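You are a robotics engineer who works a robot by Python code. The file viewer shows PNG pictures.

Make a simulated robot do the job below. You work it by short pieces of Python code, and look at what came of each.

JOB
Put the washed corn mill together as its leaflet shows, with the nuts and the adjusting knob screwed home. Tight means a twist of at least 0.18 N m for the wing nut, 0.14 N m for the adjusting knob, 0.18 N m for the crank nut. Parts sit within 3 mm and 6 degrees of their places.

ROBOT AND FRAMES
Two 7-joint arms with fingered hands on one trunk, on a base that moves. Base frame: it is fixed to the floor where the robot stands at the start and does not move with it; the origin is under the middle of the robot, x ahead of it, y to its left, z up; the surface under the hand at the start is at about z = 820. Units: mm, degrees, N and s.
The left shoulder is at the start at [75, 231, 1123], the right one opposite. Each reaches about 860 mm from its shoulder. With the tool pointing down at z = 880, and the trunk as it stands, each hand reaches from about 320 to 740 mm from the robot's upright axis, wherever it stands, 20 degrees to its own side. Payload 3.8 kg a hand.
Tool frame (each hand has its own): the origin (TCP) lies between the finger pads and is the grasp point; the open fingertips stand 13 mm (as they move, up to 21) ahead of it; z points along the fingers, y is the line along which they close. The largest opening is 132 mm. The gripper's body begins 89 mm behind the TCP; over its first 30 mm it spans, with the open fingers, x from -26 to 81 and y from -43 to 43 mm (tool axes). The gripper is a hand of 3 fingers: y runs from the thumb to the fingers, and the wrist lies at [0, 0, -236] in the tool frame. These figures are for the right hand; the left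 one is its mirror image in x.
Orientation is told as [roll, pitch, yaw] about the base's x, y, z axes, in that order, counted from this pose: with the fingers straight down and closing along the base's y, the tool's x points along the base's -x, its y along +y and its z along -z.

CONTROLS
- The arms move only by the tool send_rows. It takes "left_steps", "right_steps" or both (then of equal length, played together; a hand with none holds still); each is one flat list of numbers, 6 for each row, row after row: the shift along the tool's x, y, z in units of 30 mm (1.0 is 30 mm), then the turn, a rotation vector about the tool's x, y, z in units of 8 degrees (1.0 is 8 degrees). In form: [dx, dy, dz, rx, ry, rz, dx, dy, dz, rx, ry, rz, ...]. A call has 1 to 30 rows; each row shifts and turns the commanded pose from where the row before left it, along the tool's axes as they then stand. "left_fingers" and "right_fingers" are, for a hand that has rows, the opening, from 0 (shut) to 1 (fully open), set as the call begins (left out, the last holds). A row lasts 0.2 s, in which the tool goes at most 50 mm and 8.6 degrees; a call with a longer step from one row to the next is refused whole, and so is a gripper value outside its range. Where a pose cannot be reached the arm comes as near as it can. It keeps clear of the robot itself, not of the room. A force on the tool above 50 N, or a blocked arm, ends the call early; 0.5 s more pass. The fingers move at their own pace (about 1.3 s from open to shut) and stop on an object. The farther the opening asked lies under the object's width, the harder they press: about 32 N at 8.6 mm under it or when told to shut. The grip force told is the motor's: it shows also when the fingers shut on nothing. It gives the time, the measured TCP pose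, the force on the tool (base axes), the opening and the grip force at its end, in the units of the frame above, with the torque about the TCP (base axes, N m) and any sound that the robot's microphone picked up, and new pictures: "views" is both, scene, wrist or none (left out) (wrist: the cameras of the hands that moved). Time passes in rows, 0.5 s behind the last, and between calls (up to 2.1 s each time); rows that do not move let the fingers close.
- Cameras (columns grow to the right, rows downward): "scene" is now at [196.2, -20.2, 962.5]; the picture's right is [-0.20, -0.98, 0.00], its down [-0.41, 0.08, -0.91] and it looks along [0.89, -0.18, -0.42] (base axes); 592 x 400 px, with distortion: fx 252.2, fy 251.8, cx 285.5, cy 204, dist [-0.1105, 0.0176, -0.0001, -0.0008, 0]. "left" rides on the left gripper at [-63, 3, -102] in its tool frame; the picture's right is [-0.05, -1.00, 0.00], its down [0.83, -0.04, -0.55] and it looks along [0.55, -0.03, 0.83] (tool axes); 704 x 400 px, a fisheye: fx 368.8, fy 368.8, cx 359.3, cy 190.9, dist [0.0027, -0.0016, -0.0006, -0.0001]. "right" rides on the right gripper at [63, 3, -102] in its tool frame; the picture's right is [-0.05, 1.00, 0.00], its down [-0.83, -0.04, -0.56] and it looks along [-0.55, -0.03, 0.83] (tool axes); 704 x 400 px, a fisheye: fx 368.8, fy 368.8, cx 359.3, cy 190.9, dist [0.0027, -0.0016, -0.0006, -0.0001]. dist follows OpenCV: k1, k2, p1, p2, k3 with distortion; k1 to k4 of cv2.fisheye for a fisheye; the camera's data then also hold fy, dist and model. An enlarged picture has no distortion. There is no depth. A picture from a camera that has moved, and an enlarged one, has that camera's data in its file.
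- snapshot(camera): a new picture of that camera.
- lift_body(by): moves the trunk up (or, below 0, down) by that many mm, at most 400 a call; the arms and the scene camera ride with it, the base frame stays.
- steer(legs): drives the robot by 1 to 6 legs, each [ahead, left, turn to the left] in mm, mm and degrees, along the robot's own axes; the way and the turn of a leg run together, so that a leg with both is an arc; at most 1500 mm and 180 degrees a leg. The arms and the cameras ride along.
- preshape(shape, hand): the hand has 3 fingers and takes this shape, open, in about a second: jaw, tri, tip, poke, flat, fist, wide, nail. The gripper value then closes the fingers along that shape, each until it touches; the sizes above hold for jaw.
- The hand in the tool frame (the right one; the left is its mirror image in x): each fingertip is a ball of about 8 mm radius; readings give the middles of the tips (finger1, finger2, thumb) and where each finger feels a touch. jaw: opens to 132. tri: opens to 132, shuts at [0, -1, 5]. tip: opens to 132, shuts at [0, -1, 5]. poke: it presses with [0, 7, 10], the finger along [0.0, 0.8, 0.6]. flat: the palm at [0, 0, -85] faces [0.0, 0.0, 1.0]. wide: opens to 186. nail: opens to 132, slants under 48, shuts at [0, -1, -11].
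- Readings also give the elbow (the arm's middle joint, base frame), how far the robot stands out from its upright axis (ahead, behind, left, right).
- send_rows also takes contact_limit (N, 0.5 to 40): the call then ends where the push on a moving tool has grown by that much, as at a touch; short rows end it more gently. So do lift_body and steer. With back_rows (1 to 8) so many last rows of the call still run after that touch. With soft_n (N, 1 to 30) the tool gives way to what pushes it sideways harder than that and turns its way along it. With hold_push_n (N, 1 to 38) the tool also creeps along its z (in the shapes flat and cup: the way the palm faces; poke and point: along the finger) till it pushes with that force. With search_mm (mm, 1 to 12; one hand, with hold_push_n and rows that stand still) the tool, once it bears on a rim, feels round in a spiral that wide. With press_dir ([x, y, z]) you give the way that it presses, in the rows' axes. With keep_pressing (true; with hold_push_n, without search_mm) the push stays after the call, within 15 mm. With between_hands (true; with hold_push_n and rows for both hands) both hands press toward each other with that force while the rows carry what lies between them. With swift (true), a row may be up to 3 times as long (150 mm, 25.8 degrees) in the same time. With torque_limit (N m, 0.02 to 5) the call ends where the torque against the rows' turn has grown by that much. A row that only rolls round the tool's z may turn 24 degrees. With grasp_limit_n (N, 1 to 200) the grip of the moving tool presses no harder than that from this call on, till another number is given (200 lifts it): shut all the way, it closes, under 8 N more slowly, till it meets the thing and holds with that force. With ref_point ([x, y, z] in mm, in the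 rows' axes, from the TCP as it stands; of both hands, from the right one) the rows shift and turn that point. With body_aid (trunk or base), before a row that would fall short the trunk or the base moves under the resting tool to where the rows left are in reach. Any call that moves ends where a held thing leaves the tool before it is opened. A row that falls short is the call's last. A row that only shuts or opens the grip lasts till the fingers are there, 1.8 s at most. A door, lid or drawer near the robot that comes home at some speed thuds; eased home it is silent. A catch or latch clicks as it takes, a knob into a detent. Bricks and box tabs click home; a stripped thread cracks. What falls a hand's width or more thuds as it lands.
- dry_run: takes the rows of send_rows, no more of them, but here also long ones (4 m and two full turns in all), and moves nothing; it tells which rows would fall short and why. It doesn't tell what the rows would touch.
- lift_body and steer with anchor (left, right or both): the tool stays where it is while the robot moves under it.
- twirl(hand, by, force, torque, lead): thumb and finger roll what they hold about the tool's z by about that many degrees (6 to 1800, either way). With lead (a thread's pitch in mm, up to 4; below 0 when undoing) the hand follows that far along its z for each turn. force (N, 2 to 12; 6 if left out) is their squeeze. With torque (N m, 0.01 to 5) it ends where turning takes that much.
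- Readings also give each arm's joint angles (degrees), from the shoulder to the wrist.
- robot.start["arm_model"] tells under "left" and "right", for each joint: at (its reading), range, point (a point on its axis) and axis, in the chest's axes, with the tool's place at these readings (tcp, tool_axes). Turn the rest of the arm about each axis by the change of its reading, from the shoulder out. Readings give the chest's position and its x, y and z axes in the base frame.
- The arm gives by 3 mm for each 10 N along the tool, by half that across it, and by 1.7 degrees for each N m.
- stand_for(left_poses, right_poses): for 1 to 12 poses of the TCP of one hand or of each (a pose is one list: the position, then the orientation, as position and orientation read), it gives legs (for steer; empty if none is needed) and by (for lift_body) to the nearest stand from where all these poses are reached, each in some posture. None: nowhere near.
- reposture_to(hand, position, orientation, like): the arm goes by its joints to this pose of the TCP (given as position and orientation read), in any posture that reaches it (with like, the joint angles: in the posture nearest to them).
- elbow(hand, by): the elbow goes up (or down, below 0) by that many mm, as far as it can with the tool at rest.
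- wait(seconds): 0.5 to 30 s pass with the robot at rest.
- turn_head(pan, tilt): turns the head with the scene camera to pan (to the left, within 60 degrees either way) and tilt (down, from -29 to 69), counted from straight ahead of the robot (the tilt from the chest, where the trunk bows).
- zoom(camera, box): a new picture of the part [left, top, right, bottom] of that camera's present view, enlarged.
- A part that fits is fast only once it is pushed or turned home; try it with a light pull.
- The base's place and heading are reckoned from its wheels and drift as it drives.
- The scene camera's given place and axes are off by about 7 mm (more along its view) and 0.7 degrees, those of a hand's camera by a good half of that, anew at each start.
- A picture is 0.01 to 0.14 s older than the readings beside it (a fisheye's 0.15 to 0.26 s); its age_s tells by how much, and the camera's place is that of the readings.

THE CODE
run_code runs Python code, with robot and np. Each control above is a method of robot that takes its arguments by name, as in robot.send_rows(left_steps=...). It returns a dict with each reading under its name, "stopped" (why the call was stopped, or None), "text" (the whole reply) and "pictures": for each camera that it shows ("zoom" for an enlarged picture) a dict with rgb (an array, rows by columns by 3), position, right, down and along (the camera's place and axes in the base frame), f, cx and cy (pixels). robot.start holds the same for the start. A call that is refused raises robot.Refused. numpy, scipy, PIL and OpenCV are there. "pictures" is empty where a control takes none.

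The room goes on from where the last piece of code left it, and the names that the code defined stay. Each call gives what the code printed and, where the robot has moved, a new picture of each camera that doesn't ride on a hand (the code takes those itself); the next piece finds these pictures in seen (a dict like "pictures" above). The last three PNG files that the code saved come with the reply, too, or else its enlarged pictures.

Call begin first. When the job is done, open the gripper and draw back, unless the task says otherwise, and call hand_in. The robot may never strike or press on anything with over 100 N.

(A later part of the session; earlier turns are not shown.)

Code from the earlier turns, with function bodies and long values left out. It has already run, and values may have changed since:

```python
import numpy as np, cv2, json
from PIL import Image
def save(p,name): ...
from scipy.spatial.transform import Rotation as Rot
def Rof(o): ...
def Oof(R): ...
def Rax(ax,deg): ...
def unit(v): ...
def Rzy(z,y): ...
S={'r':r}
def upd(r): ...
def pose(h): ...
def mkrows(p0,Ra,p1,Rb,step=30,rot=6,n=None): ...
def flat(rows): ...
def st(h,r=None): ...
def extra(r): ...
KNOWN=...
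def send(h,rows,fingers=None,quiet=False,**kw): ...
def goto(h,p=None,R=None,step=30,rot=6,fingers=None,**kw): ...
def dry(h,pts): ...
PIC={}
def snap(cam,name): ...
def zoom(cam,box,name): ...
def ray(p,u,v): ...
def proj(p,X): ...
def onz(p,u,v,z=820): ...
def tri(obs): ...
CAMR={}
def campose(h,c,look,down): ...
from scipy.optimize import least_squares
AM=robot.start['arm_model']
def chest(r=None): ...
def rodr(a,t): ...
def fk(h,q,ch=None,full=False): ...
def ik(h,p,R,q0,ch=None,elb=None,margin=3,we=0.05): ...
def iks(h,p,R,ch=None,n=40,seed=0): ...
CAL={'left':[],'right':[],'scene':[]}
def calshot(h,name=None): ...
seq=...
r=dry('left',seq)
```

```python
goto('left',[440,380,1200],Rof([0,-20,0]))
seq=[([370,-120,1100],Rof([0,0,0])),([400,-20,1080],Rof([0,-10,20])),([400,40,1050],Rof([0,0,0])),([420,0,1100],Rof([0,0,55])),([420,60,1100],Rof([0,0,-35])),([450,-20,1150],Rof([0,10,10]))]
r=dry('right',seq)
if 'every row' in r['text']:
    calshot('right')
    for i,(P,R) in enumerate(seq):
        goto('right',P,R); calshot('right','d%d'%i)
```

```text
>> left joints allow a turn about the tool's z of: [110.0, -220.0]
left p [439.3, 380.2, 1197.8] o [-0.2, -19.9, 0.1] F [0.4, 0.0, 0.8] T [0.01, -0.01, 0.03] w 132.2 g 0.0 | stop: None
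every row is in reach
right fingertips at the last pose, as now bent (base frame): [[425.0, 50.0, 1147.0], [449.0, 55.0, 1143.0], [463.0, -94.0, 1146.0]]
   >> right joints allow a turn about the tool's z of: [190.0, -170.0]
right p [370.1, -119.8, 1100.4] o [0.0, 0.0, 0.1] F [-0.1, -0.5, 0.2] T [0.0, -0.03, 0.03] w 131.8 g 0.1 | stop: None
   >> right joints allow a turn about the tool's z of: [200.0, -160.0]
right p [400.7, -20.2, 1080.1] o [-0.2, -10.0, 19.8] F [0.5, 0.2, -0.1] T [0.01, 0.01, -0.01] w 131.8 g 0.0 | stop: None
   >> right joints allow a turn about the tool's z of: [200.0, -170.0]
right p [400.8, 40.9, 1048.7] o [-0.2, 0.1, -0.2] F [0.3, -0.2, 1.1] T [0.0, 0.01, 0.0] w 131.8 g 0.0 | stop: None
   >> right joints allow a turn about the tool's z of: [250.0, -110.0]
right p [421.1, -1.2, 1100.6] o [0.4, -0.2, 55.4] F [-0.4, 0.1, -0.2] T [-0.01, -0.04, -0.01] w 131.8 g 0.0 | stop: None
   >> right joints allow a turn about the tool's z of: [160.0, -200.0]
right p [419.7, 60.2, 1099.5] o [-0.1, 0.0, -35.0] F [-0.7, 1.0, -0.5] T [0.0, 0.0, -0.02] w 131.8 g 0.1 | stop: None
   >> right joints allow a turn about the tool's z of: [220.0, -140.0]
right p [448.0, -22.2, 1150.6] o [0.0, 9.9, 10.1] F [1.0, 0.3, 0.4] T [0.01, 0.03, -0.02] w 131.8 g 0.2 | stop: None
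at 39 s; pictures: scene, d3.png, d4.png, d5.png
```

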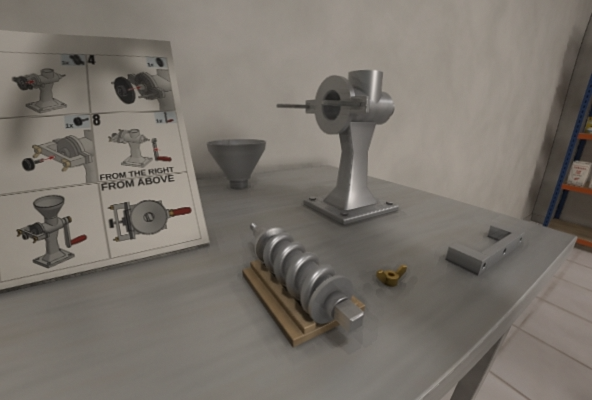

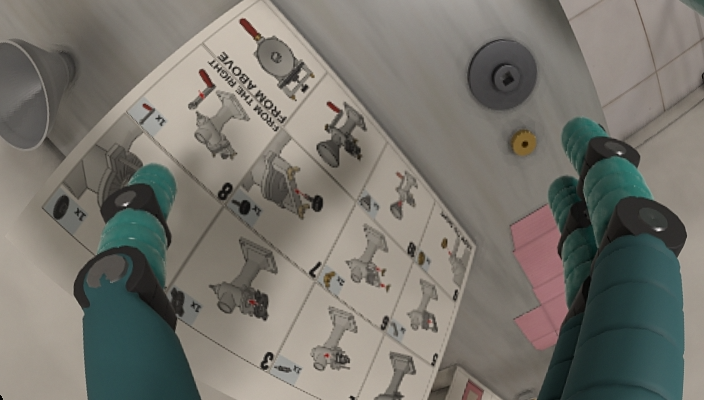

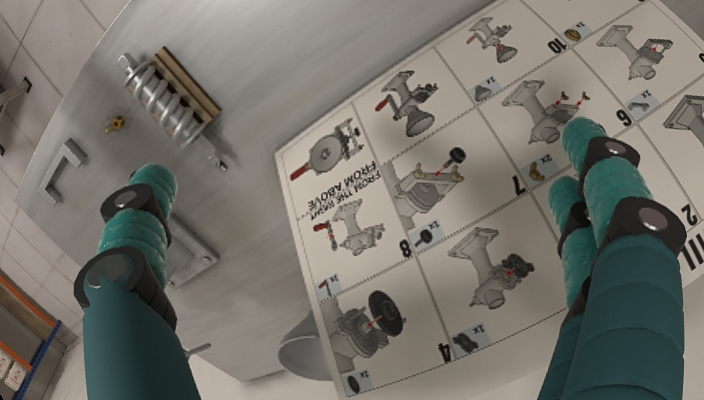

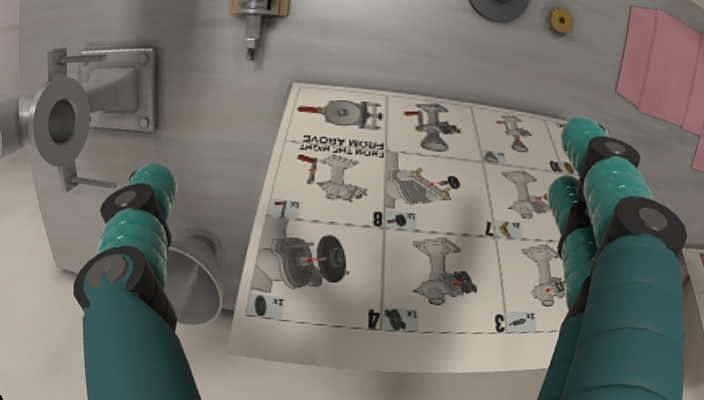

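```python
for pa,ti in [(15,10),(-15,0),(45,25),(10,-15),(-10,30),(40,-5)]:
    r=upd(robot.turn_head(pan=pa,tilt=ti)); p_=r['pictures']['scene']; p_['pt']=(pa,ti); CAL['scene'].append(p_)
CAL['left'].append(PIC['l1'])
O=np.array([454.7,320.3,820.]); U=unit(np.array([467.8,-95.9,820])-O); V=np.array([618.4,-96.5,1078.3])-np.array([467.8,-95.9,820]); V=unit(V-U*(U@V))
sc=2.0
gu,gv=np.meshgrid(np.arange(-10,430,1/sc),np.arange(310,-10,-1/sc))
def rect(p,O,U,V,cam):
    X=O+gu[...,None]*U+gv[...,None]*V
    uv=proj(p,X.reshape(-1,3)).reshape(gu.shape+(2,)).astype(np.float32)
    rgb=np.asarray(p['rgb']).astype(np.uint8)
    im=cv2.remap(rgb,uv[...,0],uv[...,1],cv2.INTER_CUBIC)
    m=np.full(rgb.shape[:2],255,np.uint8); m[:3]=0;m[-3:]=0;m[:,:3]=0;m[:,-3:]=0
    if cam=='left':
        cv2.fillPoly(m,[np.array([[60,400],[65,190],[120,105],[185,105],[195,200],[190,290],[230,400]]),np.array([[470,400],[520,250],[520,150],[580,145],[625,250],[615,400]])],0)
    if cam=='right':
        cv2.fillPoly(m,[np.array([[75,400],[65,270],[95,190],[135,155],[185,160],[185,300],[210,400]]),np.array([[530,400],[555,290],[540,180],[560,110],[610,110],[695,220],[695,400]])],0)
    mm=cv2.remap(m,uv[...,0],uv[...,1],cv2.INTER_NEAREST)
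    return im,mm,uv
views=[(c,p_) for c in CAL for p_ in CAL[c]]
ims=[rect(p_,O,U,V,c) for c,p_ in views]
th=[cv2.resize(a*(m[...,None]>0),(264,192),interpolation=cv2.INTER_AREA) for a,m,_ in ims]
while len(th)%5: th.append(np.zeros_like(th[0]))
Image.fromarray(np.vstack([np.hstack(th[i:i+5]) for i in range(0,len(th),5)])).save('m.png'); print(len(views))
```

```text
20
at 48 s; pictures: scene, m.png
```

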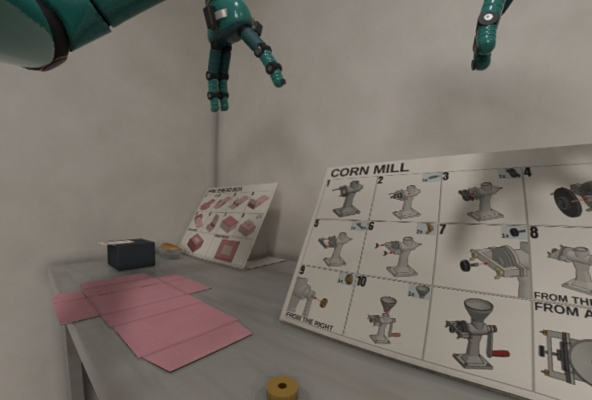

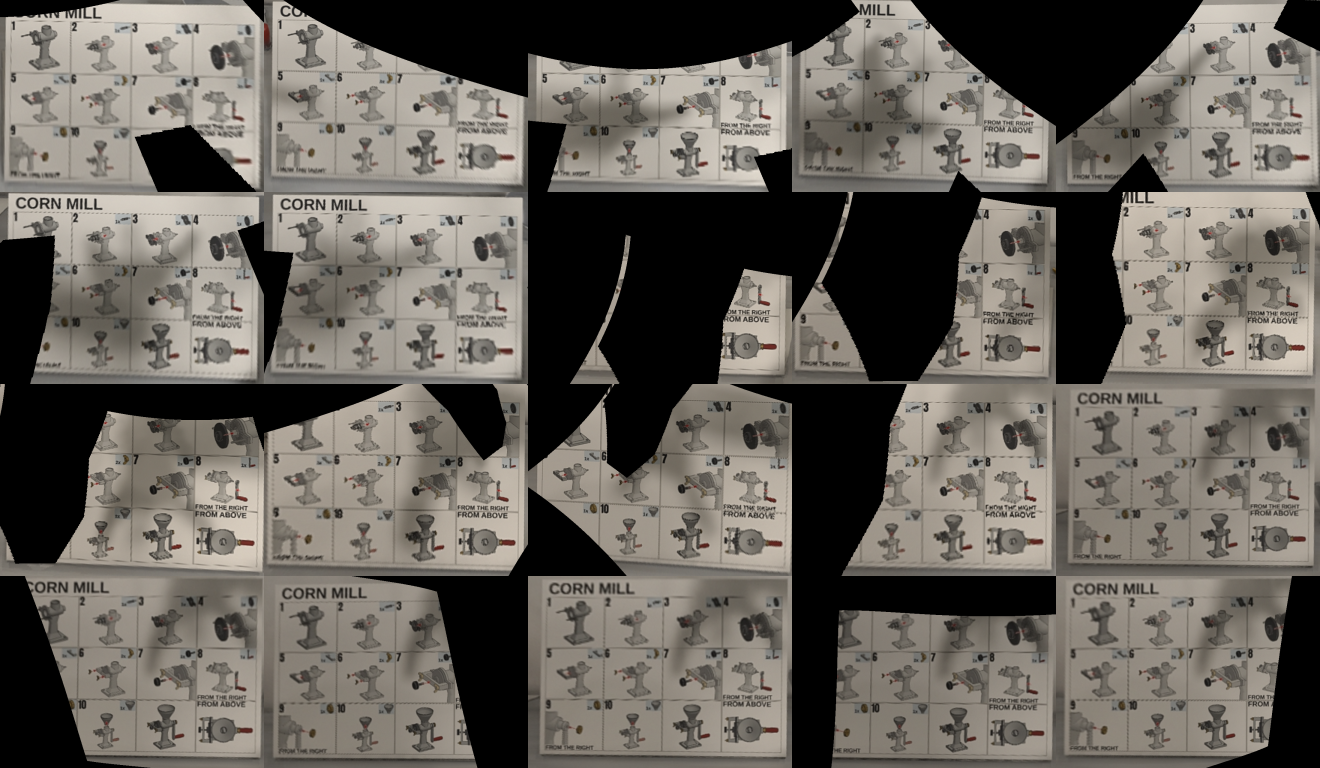

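```python
def prep(im):
    g=cv2.cvtColor(im,cv2.COLOR_RGB2GRAY).astype(np.float32); g=np.log(g+10)
    return cv2.GaussianBlur(g,(0,0),1.6)-cv2.GaussianBlur(g,(0,0),8)
def corr(p,x):
    q=dict(p); Rc=np.column_stack([p['right'],p['down'],p['along']]).astype(float); U_,_,V_=np.linalg.svd(Rc); Rc=U_@V_
    q['position']=np.array(p['position'])+Rc@x[:3]; Rn=Rc@Rot.from_rotvec(np.radians(x[3:])).as_matrix()
    q['right'],q['down'],q['along']=Rn.T; return q
CX={c:np.zeros(6) for c in CAL}
def calib_pass(O,U,V,sr):
    ims=[rect(corr(p_,CX[c]),O,U,V,c) for c,p_ in views]
    ref=prep(ims[14][0]); h=24
    pts=cv2.goodFeaturesToTrack(ref,150,0.03,28,blockSize=15)[:,0].astype(int)
    pts=[q for q in pts if 50<q[0]<ref.shape[1]-50 and 50<q[1]<ref.shape[0]-50]
    obs=[]
    for vi,(im,m,uv) in enumerate(ims):
        g=prep(im)
        for k,(x,y) in enumerate(pts):
            x0,y0=max(0,x-h-sr),max(0,y-h-sr)
            res=cv2.matchTemplate(g[y0:y+h+sr+1,x0:x+h+sr+1],ref[y-h:y+h+1,x-h:x+h+1],cv2.TM_CCOEFF_NORMED)
            j,i=np.unravel_index(res.argmax(),res.shape)
            if res[j,i]<0.8 or i in(0,res.shape[1]-1) or j in (0,res.shape[0]-1): continue
            dx=0.5*(res[j,i-1]-res[j,i+1])/(res[j,i-1]-2*res[j,i]+res[j,i+1]); dy=0.5*(res[j-1,i]-res[j+1,i])/(res[j-1,i]-2*res[j,i]+res[j+1,i])
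            X,Y=x0+i+h+dx,y0+j+h+dy
            if m[int(Y)-h:int(Y)+h,int(X)-h:int(X)+h].min()==0: continue
            w=cv2.getRectSubPix(uv[...,0],(1,1),(float(X),float(Y)))[0,0],cv2.getRectSubPix(uv[...,1],(1,1),(float(X),float(Y)))[0,0]
            obs.append((vi,k,w[0],w[1]))
    obs=np.array(obs); P0=np.array([[gu[y,x],gv[y,x]] for x,y in pts]); N=np.cross(U,V); cams=list(CAL)
    def unpack(z):
        return {c:z[6*i:6*i+6] for i,c in enumerate(cams)},z[18:21],P0+z[21:].reshape(-1,2)
    def res(z):
        cx,pl,PP=unpack(z); X=O+PP[:,:1]*U+PP[:,1:]*V+(pl[0]+pl[1]*(PP[:,:1]-200)/200+pl[2]*(PP[:,1:]-150)/200)*N
        out=[]
        for vi,(c,p_) in enumerate(views):
            o=obs[obs[:,0]==vi]
            if len(o): out.append((proj(corr(p_,cx[c]),X[o[:,1].astype(int)])-o[:,2:]).ravel())
        return np.concatenate(out+[z[:18]*np.tile([.05,.05,.05,.3,.3,.3],3),z[21:]*0.001])
    z0=np.r_[np.concatenate([CX[c] for c in cams]),np.zeros(3+P0.size)]
    s=least_squares(res,z0,loss='soft_l1',f_scale=0.5,max_nfev=30)
    cx,pl,PP=unpack(s.x); rr=s.fun[:2*len(obs)].reshape(-1,2)
    print(len(obs),'rms',np.sqrt((rr**2).mean()),cx,pl)
    print([(int((obs[:,0]==vi).sum()),rr[obs[:,0]==vi].mean(0).round(2).tolist()) for vi in range(len(views))])
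    cov=np.linalg.pinv(s.jac.T@s.jac); print('sd',np.sqrt(np.diag(cov))[:18]*0.3)
    for c in cams: CX[c]=cx[c].copy()
    f=lambda u,v:O+u*U+v*V+(pl[0]+pl[1]*(u-200)/200+pl[2]*(v-150)/200)*N
    O2=f(0,0);U2=unit(f(1,0)-O2);V2=f(0,1)-O2;V2=unit(V2-U2*(U2@V2)); return O2,U2,V2
O,U,V=calib_pass(O,U,V,45)
O,U,V=calib_pass(O,U,V,10)
print(O,U,V)
```

```text
1974 rms 1.1170724489651893 {'left': array([ 3.35,  4.52, -7.82,  0.52, -0.  ,  0.27]), 'right': array([-0.67, -4.56,  4.32, -0.49, -0.1 , -0.17]), 'scene': array([ -2.66,  -0.25, -10.19,   0.79,   0.1 ,  -0.14])} [5.66 3.8  1.71]
[(103, [0.69, -0.18]), (99, [-0.5, 0.68]), (87, [0.15, 0.14]), (101, [0.19, -0.11]), (97, [-1.26, -0.47]), (112, [0.56, -0.49]), (132, [-0.24, 0.04]), (16, [0.54, 1.42]), (56, [-0.46, 0.86]), (102, [-2.98, -2.11]), (76, [1.07, 1.87]), (114, [0.39, 0.09]), (94, [-0.28, -0.93]), (85, [0.14, -0.69]), (139, [-0.0, 0.1]), (112, [0.1, -0.18]), (98, [0.22, 0.05]), (139, [-0.01, 0.06]), (99, [-0.2, -0.01]), (113, [-0.11, -0.04])]
sd [0.09 0.11 0.08 0.02 0.01 0.01 0.16 0.16 0.09 0.03 0.03 0.02 0.08 0.1
 0.04 0.01 0.01 0.01]
1879 rms 0.9983721411978682 {'left': array([ 3.19,  4.48, -7.72,  0.51,  0.01,  0.25]), 'right': array([-0.11, -4.  ,  4.28, -0.39, -0.16, -0.13]), 'scene': array([ -2.75,  -0.21, -10.16,   0.79,   0.1 ,  -0.15])} [-0.05  0.01 -0.03]
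[(99, [0.67, -0.16]), (96, [-0.36, 0.66]), (86, [-0.05, 0.14]), (94, [0.23, -0.11]), (89, [-1.36, -0.18]), (105, [0.62, -0.53]), (123, [-0.25, 0.03]), (16, [0.55, 1.16]), (54, [-0.46, 0.73]), (99, [-3.06, -2.22]), (78, [0.95, 1.69]), (110, [0.33, 0.11]), (86, [-0.34, -0.69]), (86, [0.2, -0.71]), (130, [-0.0, 0.1]), (106, [0.09, -0.18]), (90, [0.23, 0.05]), (130, [-0.02, 0.06]), (97, [-0.18, -0.0]), (105, [-0.11, -0.04])]
sd [0.09 0.11 0.09 0.02 0.01 0.01 0.16 0.17 0.1  0.03 0.03 0.01 0.08 0.1
 0.04 0.02 0.01 0.01]
[454.23 320.28 820.27] [ 0.01 -1.    0.01] [0.5  0.02 0.87]
at 48 s; pictures: none, as the robot has not moved
```

```python
ref_im=rect(corr(views[14][1],CX['scene']),O,U,V,'scene')[0]; REF=prep(ref_im)
FP=cv2.goodFeaturesToTrack(REF,150,0.03,28,blockSize=15)[:,0].astype(int); FP=[q for q in FP if 50<q[0]<REF.shape[1]-50 and 50<q[1]<REF.shape[0]-50]
def leafmatch(p_,c,sr=20):
    im,m,uv=rect(p_,O,U,V,c); g=prep(im); h=24; X3=[];W=[]
    for (x,y) in FP:
        x0,y0=max(0,x-h-sr),max(0,y-h-sr)
        res=cv2.matchTemplate(g[y0:y+h+sr+1,x0:x+h+sr+1],REF[y-h:y+h+1,x-h:x+h+1],cv2.TM_CCOEFF_NORMED)
        j,i=np.unravel_index(res.argmax(),res.shape)
        if res[j,i]<0.8 or i in(0,res.shape[1]-1) or j in (0,res.shape[0]-1): continue
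        dx=0.5*(res[j,i-1]-res[j,i+1])/(res[j,i-1]-2*res[j,i]+res[j,i+1]); dy=0.5*(res[j-1,i]-res[j+1,i])/(res[j-1,i]-2*res[j,i]+res[j+1,i])
        X,Y=x0+i+h+dx,y0+j+h+dy
        if m[int(Y)-h:int(Y)+h,int(X)-h:int(X)+h].min()==0: continue
        W.append([cv2.getRectSubPix(uv[...,k].copy(),(1,1),(float(X),float(Y)))[0,0] for k in(0,1)]); X3.append(O+gu[y,x]*U+gv[y,x]*V)
    return np.array(X3),np.array(W)
def pnp(p_,c):
    X3,W=leafmatch(p_,c)
    s=least_squares(lambda x:(proj(corr(p_,x),X3)-W).ravel(),np.zeros(6),loss='soft_l1',f_scale=0.5)
    return s.x,len(X3),np.sqrt((s.fun**2).mean()),(proj(p_,X3)-W).mean(0)
goto('right',[400,-20,1080],Rof([0,-10,20]))
for i in range(4):
    r=robot.snapshot(camera='right'); p_=r['pictures']['right']
    if i==0: print(r.keys())
    x,n,rms,mr=pnp(corr(p_,CX['right']),'right'); print(p_['position'],p_['along'].round(4).tolist(),p_['age_s'],x,n,round(rms,2),mr, corr(corr(p_,CX['right']),x)['position'])
    upd(robot.wait(seconds=0.5)); st('right')
```

```text
>> right joints allow a turn about the tool's z of: [200.0, -160.0]
right p [400.6, -17.9, 1079.7] o [0.0, -10.3, 19.7] F [0.2, -0.1, 0.8] T [0.02, 0.02, -0.04] w 131.8 g 0.0 | stop: None
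dict_keys(['stopped', 'text', 'taken', 'pictures'])
[ 325.1  -41.1 1169.5] [0.6627, 0.2093, -0.7189] 0.221 [-1.27  4.24  1.06  0.9  -0.05  0.03] 100 0.15 [-1.81 -0.99] [ 329.2   -41.25 1165.84]
right p [400.8, -17.9, 1079.8] o [0.1, -10.1, 19.8] F [0.4, -0.2, 0.3] T [0.03, -0.03, 0.0] w 131.8 g 0.1 | stop: None
[ 326.4  -42.4 1169. ] [0.6602, 0.2087, -0.7215] 0.2 [-0.05  2.25  0.14  0.22  0.07 -0.03] 100 0.16 [0.37 1.12] [ 328.15  -41.98 1164.61]
right p [400.8, -17.9, 1079.8] o [0.1, -10.1, 19.8] F [0.3, -0.2, 0.0] T [0.01, 0.0, 0.01] w 131.8 g 0.1 | stop: None
[ 326.5  -42.4 1169. ] [0.66, 0.2085, -0.7218] 0.212 [ 0.21  2.32  0.13  0.26  0.04 -0.05] 101 0.17 [0.49 0.91] [ 328.22  -41.72 1164.67]
right p [400.7, -17.9, 1079.8] o [0.1, -10.1, 19.8] F [-0.9, -0.9, 0.2] T [-0.04, 0.02, -0.01] w 131.8 g 0.0 | stop: None
[ 326.4  -42.4 1169. ] [0.66, 0.2086, -0.7217] 0.224 [ 0.27  2.41  0.18  0.27  0.04 -0.04] 101 0.17 [0.52 0.95] [ 328.19  -41.64 1164.69]
right p [400.7, -17.9, 1079.8] o [0.1, -10.1, 19.8] F [0.3, 0.2, -0.1] T [-0.01, 0.0, 0.01] w 131.8 g 0.1 | stop: None
at 51 s; pictures: scene
```

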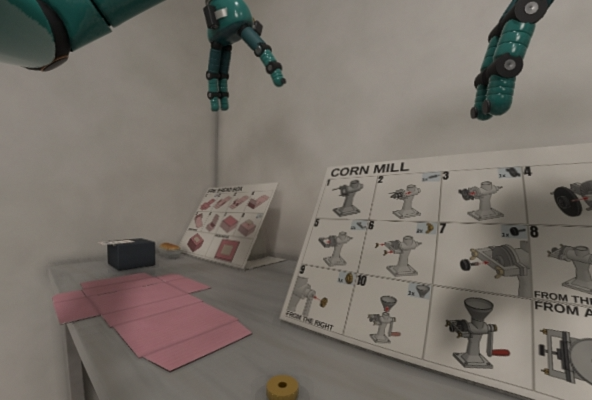

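```python
def settle(t=0.7): return upd(robot.wait(seconds=t))
def go(h,p=None,R=None,**kw):
    r=goto(h,p,R,quiet=True,**kw); 
    if r['stopped']: print('STOP',r['stopped']); extra(r); st(h,r)
    else:
        for l in r['text'].split('\n'):
            if not any(l.split(':')[0]==x for x in KNOWN) and 'joints allow' not in l: print('   >>',l)
    settle(); return r
CAL['right']=[];CAL['left']=[]
calshot('right')
seq=[([400,40,1050],Rof([0,0,0])),([420,0,1100],Rof([0,0,55])),([420,100,1060],Rof([0,-15,30])),([420,60,1100],Rof([0,0,-35])),([400,40,1100],Rof([15,0,-60])),([450,-20,1150],Rof([0,10,10])),([370,-120,1100],Rof([0,0,40])),([370,-200,1150],Rof([0,0,0]))]
r=dry('right',seq)
if 'every row' in r['text']:
    for i,(P,R) in enumerate(seq):
        go('right',P,R); st('right')
        if i<7: calshot('right')
seq=[([450,260,1150],Rof([0,-40,-30])),([440,120,1080],Rof([0,-35,0])),([450,110,1120],Rof([0,-45,0])@Rax([0,0,1],45)),([450,110,1120],Rof([0,-45,0])@Rax([0,0,1],-45)),([470,60,1180],Rof([0,-55,10])),([430,100,1230],Rof([0,-45,0])),([440,330,1200],Rof([0,-45,-30]))]
r=dry('left',seq)
if 'every row' in r['text']:
    for i,(P,R) in enumerate(seq):
        go('left',P,R); st('left'); calshot('left')
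sv=views[14]
views=[(c,p_) for c in CAL for p_ in CAL[c]]
views.remove(views[[id(v[1]) for v in views].index(id(sv[1]))]) if False else None
k=[id(v[1]) for v in views].index(id(sv[1])); views[k],views[14]=views[14],views[k]
O,U,V=calib_pass(O,U,V,20)
```

```text
every row is in reach
right fingertips at the last pose, as now bent (base frame): [[357.0, -126.0, 1144.0], [381.0, -126.0, 1144.0], [370.0, -275.0, 1145.0]]
right p [398.9, 39.2, 1049.7] o [-0.1, 0.3, -0.1] F [0.0, 0.6, 0.2] T [0.01, 0.0, 0.0] w 131.8 g 0.0 | stop: None
right p [421.5, -0.8, 1099.4] o [0.1, -0.2, 55.0] F [0.8, 0.2, -0.5] T [0.01, 0.0, 0.0] w 131.8 g 0.1 | stop: None
right p [419.1, 99.8, 1059.5] o [-0.1, -15.3, 30.2] F [-0.6, 0.4, -0.5] T [-0.02, -0.02, -0.02] w 131.8 g 0.0 | stop: None
right p [420.4, 60.8, 1099.5] o [-0.2, -0.1, -35.0] F [-0.6, -0.2, -0.4] T [0.0, 0.0, 0.03] w 131.8 g 0.1 | stop: None
right p [398.5, 39.9, 1100.6] o [15.1, 0.2, -60.0] F [-0.1, 0.3, 0.2] T [-0.02, 0.02, 0.01] w 131.8 g 0.1 | stop: None
right p [450.5, -20.4, 1150.8] o [-0.3, 10.1, 9.8] F [-0.1, 0.0, -0.3] T [0.0, -0.02, -0.04] w 131.8 g 0.0 | stop: None
right p [369.3, -119.1, 1099.7] o [0.0, -0.1, 40.0] F [0.4, 0.3, 0.6] T [0.02, -0.01, 0.02] w 131.8 g 0.0 | stop: None
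right p [369.9, -200.3, 1149.9] o [0.0, 0.4, 0.5] F [-0.1, -0.2, 0.3] T [-0.01, 0.0, 0.02] w 131.8 g 0.1 | stop: None
every row is in reach
left fingertips at the last pose, as now bent (base frame): [[486.0, 389.0, 1207.0], [471.0, 397.0, 1190.0], [404.0, 264.0, 1199.0]]
left p [450.3, 260.3, 1153.2] o [-0.4, -40.1, -29.8] F [0.0, 0.1, -0.1] T [-0.02, -0.03, 0.03] w 132.2 g 0.0 | stop: None
left p [440.4, 121.0, 1078.2] o [0.2, -34.8, 0.1] F [0.6, -1.2, 0.4] T [0.01, 0.01, 0.0] w 132.2 g 0.0 | stop: None
left p [449.5, 109.7, 1120.2] o [35.5, -30.1, -54.7] F [-0.5, 1.0, 0.5] T [0.0, 0.0, 0.01] w 132.2 g 0.1 | stop: None
left p [449.4, 109.7, 1120.0] o [-34.8, -30.1, 54.5] F [-0.8, -0.1, -0.4] T [0.02, 0.03, -0.02] w 132.2 g 0.1 | stop: None
left p [468.8, 59.2, 1180.4] o [-0.5, -55.2, 10.3] F [-0.2, 0.4, 0.4] T [-0.03, -0.01, 0.01] w 132.2 g 0.0 | stop: None
left p [429.7, 101.7, 1230.2] o [0.3, -44.9, -0.3] F [0.2, 0.1, -0.2] T [-0.01, -0.02, 0.04] w 132.2 g 0.0 | stop: None
left p [441.1, 328.1, 1199.5] o [-0.4, -45.3, -29.4] F [-0.1, 1.1, -0.2] T [0.06, -0.02, 0.06] w 132.2 g 0.1 | stop: None
2146 rms 0.5552131228885155 {'left': array([ 1.55,  1.28, -1.89,  0.17,  0.04,  0.42]), 'right': array([-1.82, -3.67, 10.67,  0.13,  0.09, -0.14]), 'scene': array([-3.43,  3.57, -8.43,  0.31,  0.09, -0.12])} [-5.62 -0.05 -0.87]
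[(100, [0.14, -0.37]), (86, [0.17, -0.99]), (95, [-0.33, 1.08]), (96, [0.37, 1.1]), (107, [-0.42, -0.37]), (123, [0.46, -0.23]), (105, [-0.51, 0.49]), (101, [0.89, 0.24]), (77, [-0.54, 0.09]), (112, [0.65, 0.15]), (107, [-0.87, -1.24]), (96, [0.13, -0.3]), (72, [-1.37, 0.23]), (88, [0.12, 0.84]), (132, [0.04, -0.09]), (111, [-0.06, -0.25]), (107, [-0.17, 0.2]), (92, [-0.25, -0.21]), (132, [0.04, 0.06]), (100, [0.13, -0.03]), (107, [0.18, 0.01])]
sd [0.09 0.13 0.08 0.02 0.01 0.01 0.1  0.09 0.07 0.01 0.02 0.01 0.08 0.09
 0.03 0.01 0.01 0.01]
at 91 s; pictures: scene
```

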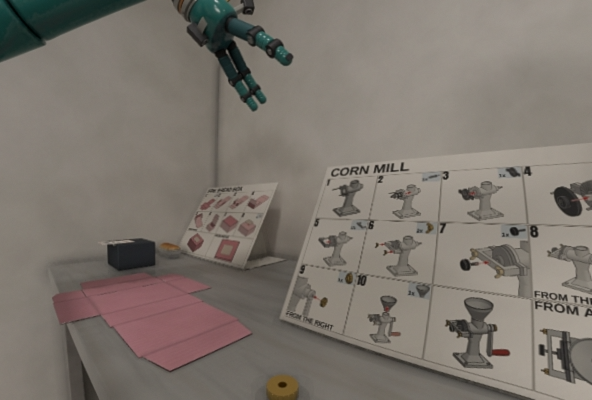

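```python
for h in('left','right'):
    A=[]
    for p_ in CAL[h]:
        P,R=p_['tcp']; A.append(np.r_[R.T@(p_['position']-P),Rot.from_matrix(CAMR[h].T@R.T@np.column_stack([p_['right'],p_['down'],p_['along']])).as_rotvec(degrees=True)])
    print(h);print(np.array(A))
# per-view PnP against the leaflet, then hand-eye fit
def Tm(p):
    Rc=np.column_stack([p['right'],p['down'],p['along']]).astype(float); a,_,b=np.linalg.svd(Rc); T=np.eye(4);T[:3,:3]=a@b;T[:3,3]=p['position']; return T
def Tx(x):
    T=np.eye(4);T[:3,:3]=Rot.from_rotvec(np.radians(x[3:6])).as_matrix();T[:3,3]=x[:3]; return T
def fromT(p,T):
    q=dict(p); q['position']=T[:3,3]; q['right'],q['down'],q['along']=T[:3,:3].T; return q
OB=[(c,p_,)+leafmatch(corr(p_,CX[c]),c) for c,p_ in views]
from scipy.sparse import lil_matrix
def solve(OB,sp=0.5,sr=0.15):
    cams=['left','right','scene']; n=len(OB); C=O+200*U+150*V
    def res(z):
        out=[]; L=Tx(z[18:24]); 
        for i,(c,p_,X3,W) in enumerate(OB):
            e=z[27+6*i:33+6*i]; T=Tm(p_)
            if c!='scene':
                P,R=p_['tcp']; Tt=np.eye(4);Tt[:3,:3]=R;Tt[:3,3]=P; T=Tt@Tx(e)@np.linalg.inv(Tt)@T
            else: T=T@Tx(e)
            T=T@Tx(z[6*cams.index(c):][:6])
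            d=X3-C; u=d@U;v=d@V
            X=(np.outer(u*(1+z[24]/100)+v*z[26]/100,U)+np.outer(v*(1+z[25]/100),V))@L[:3,:3].T+L[:3,3]+C
            out.append((proj(fromT(p_,T),X)-W).ravel()/0.5); out.append(e/np.array([sp]*3+[sr]*3))
        out.append(z[:18]/np.array([2.5]*3+[.3]*3+[2.5]*3+[.3]*3+[4,4,7,.5,.5,.5]))
        return np.concatenate(out)
    s=least_squares(res,np.r_[CX['left'],CX['right'],CX['scene'],np.zeros(9+6*n)],max_nfev=15)
    cov=np.linalg.inv(s.jac.T@s.jac); sd=np.sqrt(np.diag(cov))
    for i,c in enumerate(cams): print(c,s.x[6*i:6*i+6],sd[6*i:6*i+6])
    print('leaf',s.x[18:27],sd[18:27]); print(s.x[27:].reshape(-1,6)); print(np.sqrt((s.fun**2).mean()))
    return s.x
z=solve(OB)
```

```text
left
[[ -62.31    4.35 -103.4     0.03   -0.03   -0.21]
 [ -62.26    2.57 -103.23    0.05   -0.15   -0.  ]
 [ -64.41    3.27 -101.88   -0.12    0.09    0.01]
 [ -64.57    4.53 -102.97    0.09    0.09    0.04]
 [ -63.07    3.75 -101.51   -0.1     0.08   -0.14]
 [ -63.52    2.99 -101.58   -0.02   -0.02   -0.24]
 [ -64.3     3.69 -102.52   -0.03    0.03   -0.  ]]
right
[[  61.33    2.29 -101.63   -0.14    0.01   -0.19]
 [  61.24    4.52 -101.79   -0.19    0.     -0.23]
 [  61.01    3.96 -102.51   -0.13   -0.17   -0.33]
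 [  60.83    4.27 -101.97   -0.24   -0.     -0.08]
 [  62.96    4.38 -103.83   -0.08    0.02   -0.22]
 [  63.64    6.11 -101.8    -0.22    0.06   -0.28]
 [  62.02    4.15 -102.84   -0.1    -0.07   -0.25]
 [  59.88    1.7  -102.3    -0.13    0.02   -0.18]]
left [ 1.7   1.79 -3.22  0.21  0.08  0.26] [0.41 0.41 0.63 0.08 0.08 0.08]
right [-1.55 -2.01  9.4   0.26  0.05 -0.23] [0.35 0.43 0.57 0.08 0.08 0.08]
scene [-3.12  2.7  -7.92  0.46  0.07 -0.15] [0.4  0.64 0.47 0.09 0.09 0.08]
leaf [-2.96  0.99 -2.58 -0.09  0.04  0.09  0.2   0.22  0.14] [0.34 0.32 0.62 0.06 0.06 0.07 0.12 0.12 0.03]
[[-0.38 -0.49  0.47  0.03  0.   -0.01]
 [-0.77 -0.07  0.08  0.04 -0.03 -0.02]
 [ 1.04  0.83 -0.24 -0.02  0.    0.  ]
 [ 0.82 -0.8   0.27  0.02  0.08 -0.03]
 [-0.72  0.2  -0.12 -0.15 -0.09  0.04]
 [-0.34 -0.1  -0.07  0.11 -0.05  0.1 ]
 [ 0.34  0.37 -0.54  0.01  0.03 -0.02]
 [-0.21  0.8  -0.18 -0.03 -0.04 -0.  ]
 [-0.13 -0.39  0.14  0.02  0.03  0.05]
 [ 0.06  0.17  0.05 -0.14 -0.02 -0.06]
 [ 1.14 -0.21 -0.43  0.09  0.11 -0.01]
 [-0.21  0.17  0.64  0.03  0.04 -0.  ]
 [-0.02 -0.78 -0.32  0.05 -0.02  0.01]
 [-0.58  0.13  0.39 -0.01 -0.06 -0.04]
 [ 0.03 -0.   -0.07  0.   -0.   -0.  ]
 [-0.19  0.03  0.07 -0.01  0.02 -0.01]
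 [-0.07  0.01 -0.22 -0.03 -0.08  0.01]
 [ 0.07 -0.05  0.31  0.05  0.08 -0.02]
 [ 0.04  0.03 -0.18 -0.04 -0.02  0.01]
 [-0.1  -0.07  0.18  0.08 -0.05 -0.02]
 [-0.01  0.12 -0.07 -0.02  0.08  0.01]]
0.29315722137028155
at 91 s; pictures: none, as the robot has not moved
```

```python
for i,c in enumerate(['left','right','scene']): CX[c]=z[6*i:6*i+6].copy()
NOM={'left':np.array([-63,3,-102.]),'right':np.array([63,3,-102.])}
def snap(cam,name):
    r=robot.snapshot(camera=cam); p=corr(r['pictures'][cam],CX[cam]); p['cam']=cam; p['tcp']=pose(cam) if cam!='scene' else None; PIC[name]=p; save(p,name+'.png'); return p
def zoom(cam,box,name):
    # correct the zoom's pose by the same rigid error as its parent camera
    par=robot.snapshot(camera=cam)['pictures'][cam]
    p=robot.zoom(camera=cam,box=[float(b) for b in box])['pictures']['zoom']
    T=Tm(par)@Tx(CX[cam])@np.linalg.inv(Tm(par))@Tm(p); p=fromT(p,T); p['cam']=cam; p['tcp']=pose(cam) if cam!='scene' else None
    PIC[name]=p; save(p,name+'.png'); return p
def zoomat(cam,X,half,name):
    par=corr(robot.snapshot(camera=cam)['pictures'][cam],CX[cam]); u,v=proj(par,X)[0]; H,W=par['rgb'].shape[:2]
    return zoom(cam,[max(0,u-half),max(0,v-half),min(W,u+half),min(H,v+half)],name)
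def circ(c,n,r,k=60):
    n=unit(n);a=unit(np.cross(n,[0.3,0.5,0.8]));b=np.cross(n,a);t=np.linspace(0,2*np.pi,k); return np.array(c)+r*(np.outer(np.cos(t),a)+np.outer(np.sin(t),b))
def draw(p,curves,name,col=(255,0,0),up=1):
    im=np.ascontiguousarray(np.asarray(p['rgb']).astype(np.uint8)).copy()
    if up!=1: im=cv2.resize(im,None,fx=up,fy=up,interpolation=cv2.INTER_CUBIC)
    for c in curves:
        uv=(proj(p,c)+0.5)*up-0.5
        if len(uv)==1: cv2.circle(im,tuple((uv[0]*16).astype(int)),32,col,-1,cv2.LINE_AA,4)
        else: cv2.polylines(im,[(uv*16).astype(np.int32)],False,col,1,cv2.LINE_AA,4)
    Image.fromarray(im).save(name+'.png'); return im
for h in('left','right'):
    p_=snap(h,'tmp'); P,R=pose(h); cs=[]
    for t in S['r'][h+'_fingertips']:
        X=P+R@np.array(t); cs.append(circ(X,X-p_['position'],8))
    draw(p_,cs,'f'+h,up=2)
import os; os.remove('tmp.png')
```

```text
at 91 s; pictures: fleft.png, fright.png
```

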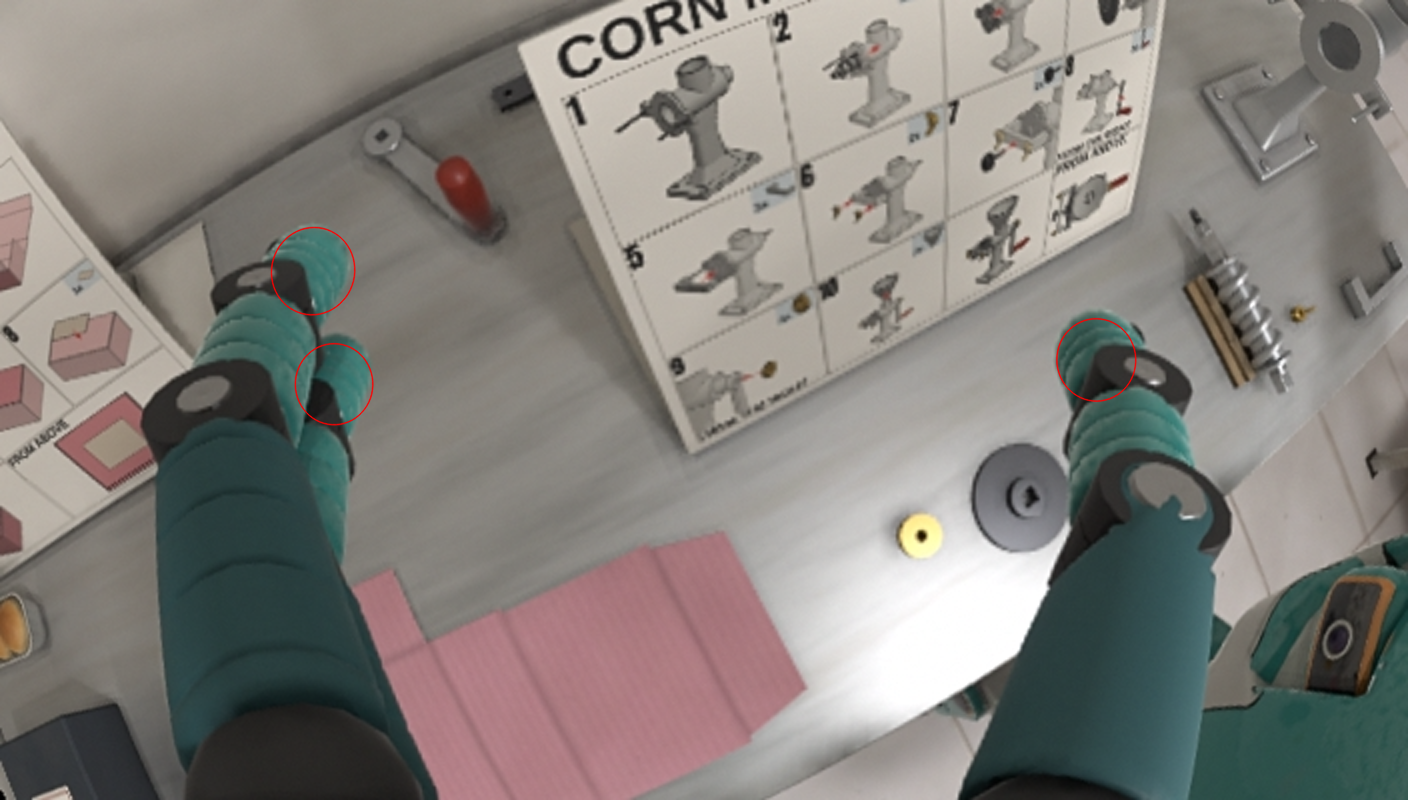

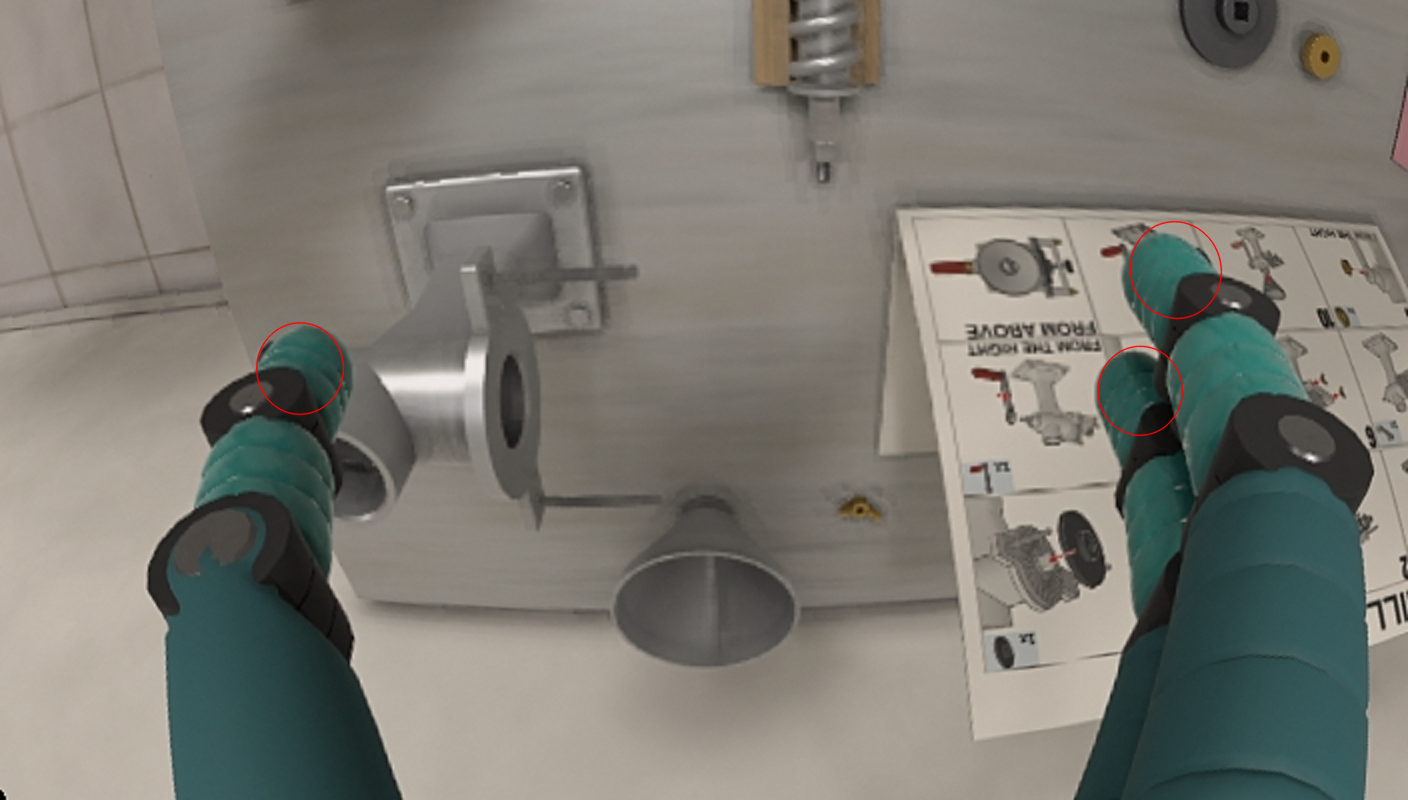

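```python
upd(robot.turn_head(pan=-40,tilt=5)); settle()
M0=np.array([480,-310,985.])
zoomat('scene',M0,62,'m_s1')
zoomat('right',M0,100,'m_r1')
go('right',[400,-340,1130],Rof([0,0,0]))
zoomat('right',[480,-340,985.],125,'m_r2')
```

```text
at 96 s; pictures: scene, m_s1.png, m_r1.png, m_r2.png
```

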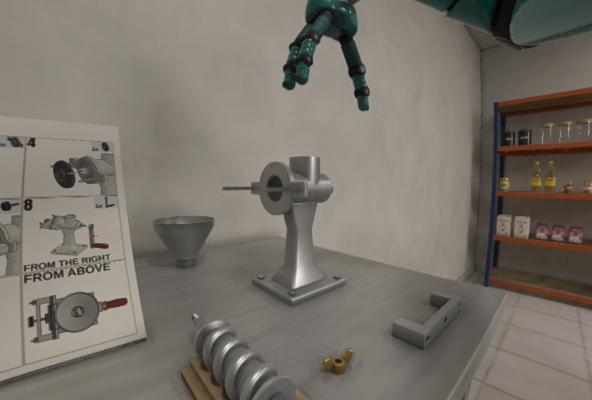

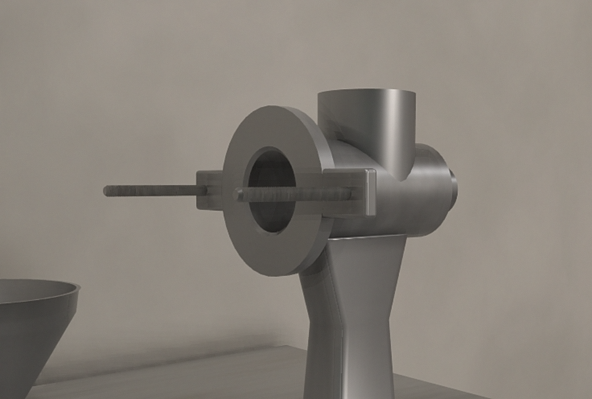

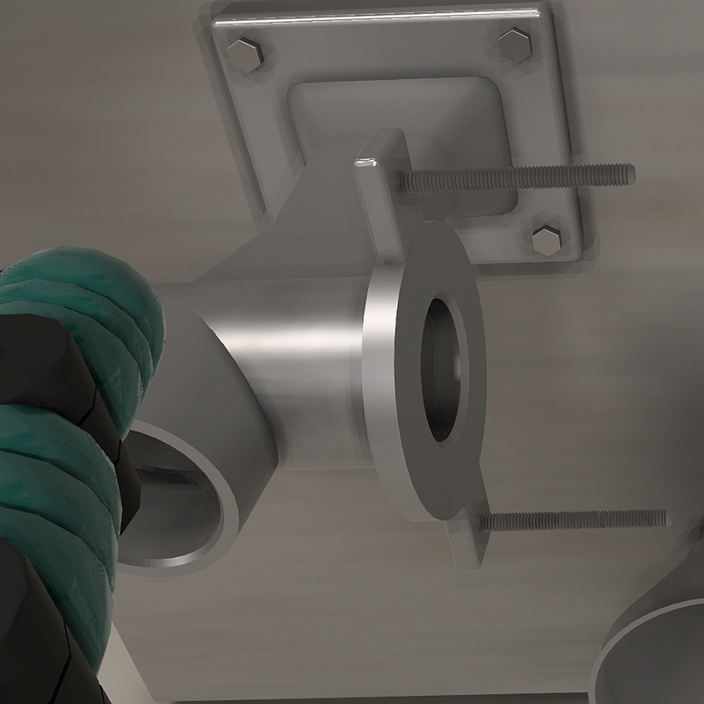

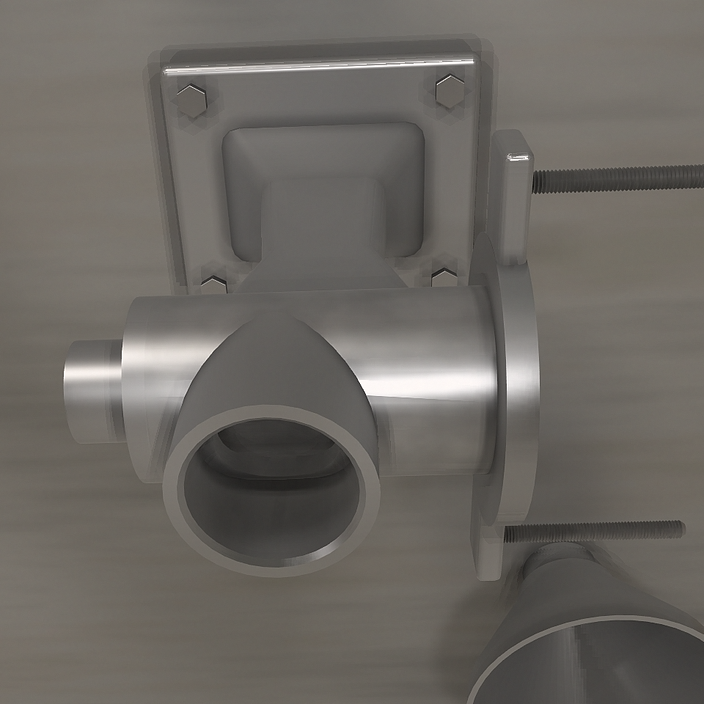

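```python
a,b,c=PIC['m_s1'],PIC['m_r1'],PIC['m_r2']
nt=tri([(a,238,194.5),(b,635,173.5)]); nb=tri([(a,356,193),(b,404,181),(c,534,182)])
ft=tri([(a,104,190),(b,671,518),(c,686,529)]); fb=tri([(b,483,522),(c,505,534),(a,208,190)])
bo=tri([(a,270.5,190),(b,443.5,370)]); nk=tri([(a,367,92),(c,272,489)])
for n,v in dict(nt=nt,nb=nb,ft=ft,fb=fb,bo=bo,nk=nk).items(): print(n,v)
print(nt[0]-nb[0],ft[0]-fb[0],ft[0]-nt[0],fb[0]-nb[0])
for n,(u1,v1,u2,v2) in dict(b1=(244,55,191,100),b2=(514,46,450,92)).items(): print(n,tri([(b,u1,v1),(c,u2,v2)]))
```

```text
nt (array([ 426.57, -235.9 ,  989.9 ]), [0.8, 0.8])
nb (array([ 424.66, -293.51,  991.12]), [3.77, 1.06, 2.84])
ft (array([ 542.2 , -236.26,  990.74]), [0.88, 0.55, 1.2])
fb (array([ 540.25, -294.63,  991.05]), [0.51, 2.34, 2.55])
bo (array([ 483.67, -295.98,  990.4 ]), [0.57, 0.57])
nk (array([ 481.12, -359.44, 1042.3 ]), [0.3, 0.3])
[ 1.91 57.61 -1.22] [ 1.95 58.37 -0.31] [115.63  -0.36   0.84] [115.6   -1.12  -0.07]
b1 (array([ 440.29, -399.48,  838.5 ]), [0.16, 0.16])
b2 (array([ 441.57, -296.54,  840.21]), [0.42, 0.42])
at 96 s; pictures: none, as the robot has not moved
```

```python
r=upd(robot.lift_body(by=80)); print(r['text']); settle()
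for nm,P in dict(burr=[783,263,830],knob=[749,132,855],wing=[709,-108,830],crank=[690,385,880]).items():
    rr=robot.stand_for(left_poses=[P+[0,0,0]]); print(nm,rr['text'])
```

```text
clock: 97.4
left_position: [442.8, 329.6, 1275.4]
left_orientation: [-0.3, -44.9, -30.1]
left_force: [-0.1, 0.3, 0.2]
left_ft_torque: [0.05, -0.02, 0.0]
left_gripper_width: 132.2
left_grip_force: 0.1
left_shape: jaw
left_fingertips: [[-12.0, 73.2, 5.1], [12.1, 73.9, 4.0], [0.1, -74.8, 4.7]]
left_joint angles: [80.7, 106.2, -38.4, 108.7, -62.9, 70.0, -86.4]
left_elbow: [65.8, 541.6, 1303.8]
right_position: [403.3, -338.9, 1205.1]
right_orientation: [0.3, 0.3, 0.3]
right_force: [0.0, 0.1, -0.6]
right_ft_torque: [0.03, 0.02, 0.02]
right_gripper_width: 131.8
right_grip_force: 0.1
right_shape: jaw
right_fingertips: [[12.0, 74.3, 5.1], [-12.0, 73.6, 5.2], [0.2, -74.8, 4.5]]
right_joint angles: [100.6, 83.4, -57.8, 95.3, 111.7, -115.0, -48.8]
right_elbow: [184.6, -492.4, 1308.4]
trunk travel left (down, up): [-482.0, 0.0]
robot x, y, heading: [0.2, -1.4, 0.1]
stands out: [504.0, 280.0, 613.0, 562.0]
chest position: [-18.1, 0.3, 1183.1]
chest axes: [[0.9924, 0.0, -0.1231], [0.0, 1.0, 0.0], [0.1231, 0.0, 0.9924]]
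head pan, tilt: [-40.0, 5.1]
burr legs: [[75.0, 75.0, 0.0], [0.0, 0.0, -30.0]]
by: -100.0
knob legs: [[75.0, 0.0, 0.0], [0.0, 0.0, -30.0]]
by: -100.0
wing legs: [[75.0, -75.0, 0.0], [0.0, 0.0, -30.0]]
by: -100.0
crank legs: [[150.0, 0.0, 0.0], [0.0, 0.0, -15.0]]
by: 0.0
at 98 s; pictures: scene
```

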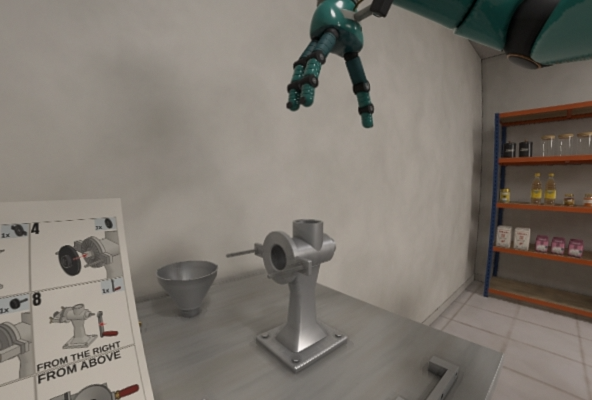

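```python
P,R=campose('right',[260,-620,1230],[120,0,800],[0,0,1]); print(P,Oof(R))
r=dry('right',[(P,R)])
if 'every row' in r['text']:
    go('right',P,R); snap('right','body1'); st('right')
```

```text
[ 239.44 -526.69 1159.63] [ -1.37 -22.3  106.1 ]
right hand would fall short: row 8 (row 8: joint 6, 7 at its end (1 is at the shoulder); short by 33.0 mm and 14.0 degrees; another posture of the arm reaches the last pose; with body_aid the robot looks for a place from which the rows are in reach)
right fingertips at the last pose, as now bent (base frame): [[170.0, -554.0, 1149.0], [164.0, -533.0, 1159.0], [310.0, -504.0, 1158.0]]
at 98 s; pictures: scene
```

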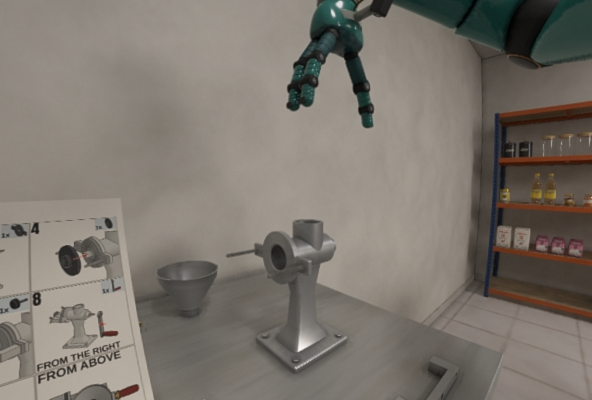

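```python
P,R=np.array([230,520,1000.]),Rof([0,0,80])
r=dry('left',[([330,450,1150],Rof([0,-15,30])),(P,R)])
if 'every row' in r['text']:
    go('left',[330,450,1150],Rof([0,-15,30])); go('left',P,R); snap('left','body1'); st('left')
```

```text
every row is in reach
left fingertips at the last pose, as now bent (base frame): [[157.0, 543.0, 996.0], [153.0, 519.0, 996.0], [302.0, 506.0, 996.0]]
left p [230.1, 520.8, 1000.2] o [0.0, 0.3, 80.3] F [0.6, -0.9, -0.2] T [0.0, -0.02, -0.02] w 132.2 g 0.1 | stop: None
at 105 s; pictures: scene, body1.png
```

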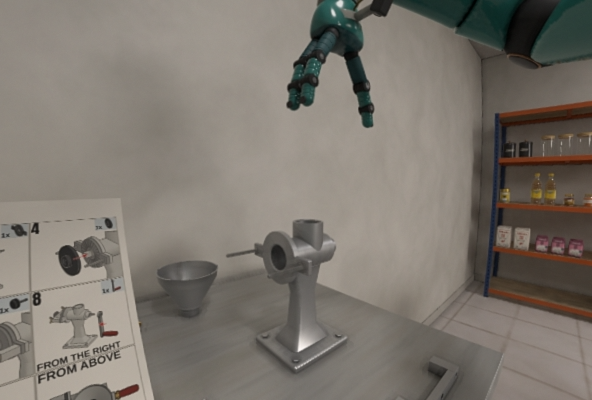

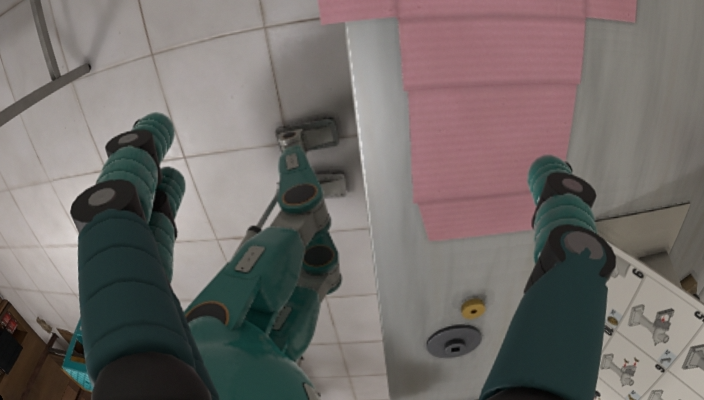

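```python
P,R=np.array([230,440,1000.]),Rax([1,0,0],-45)@Rof([0,0,85])
r=dry('left',[(P,R)])
if 'every row' in r['text']:
    go('left',P,R); p_=snap('left','body2'); st('left')
    cs=[np.array([[x,0,z] for z in np.linspace(400,1400,30)]) for x in(-100,0,100,200)]+[np.array([[x,0,z] for x in np.linspace(-200,300,30)]) for z in(600,820,1000,1200)]
    draw(p_,cs,'body2',up=2)
```

```text
every row is in reach
left fingertips at the last pose, as now bent (base frame): [[158.0, 449.0, 983.0], [156.0, 432.0, 1000.0], [305.0, 431.0, 1002.0]]
left p [232.5, 439.6, 998.8] o [-5.0, 44.2, 83.1] F [1.0, 0.2, 0.2] T [-0.01, 0.0, 0.01] w 132.2 g 0.0 | stop: None
at 107 s; pictures: scene, body2.png
```

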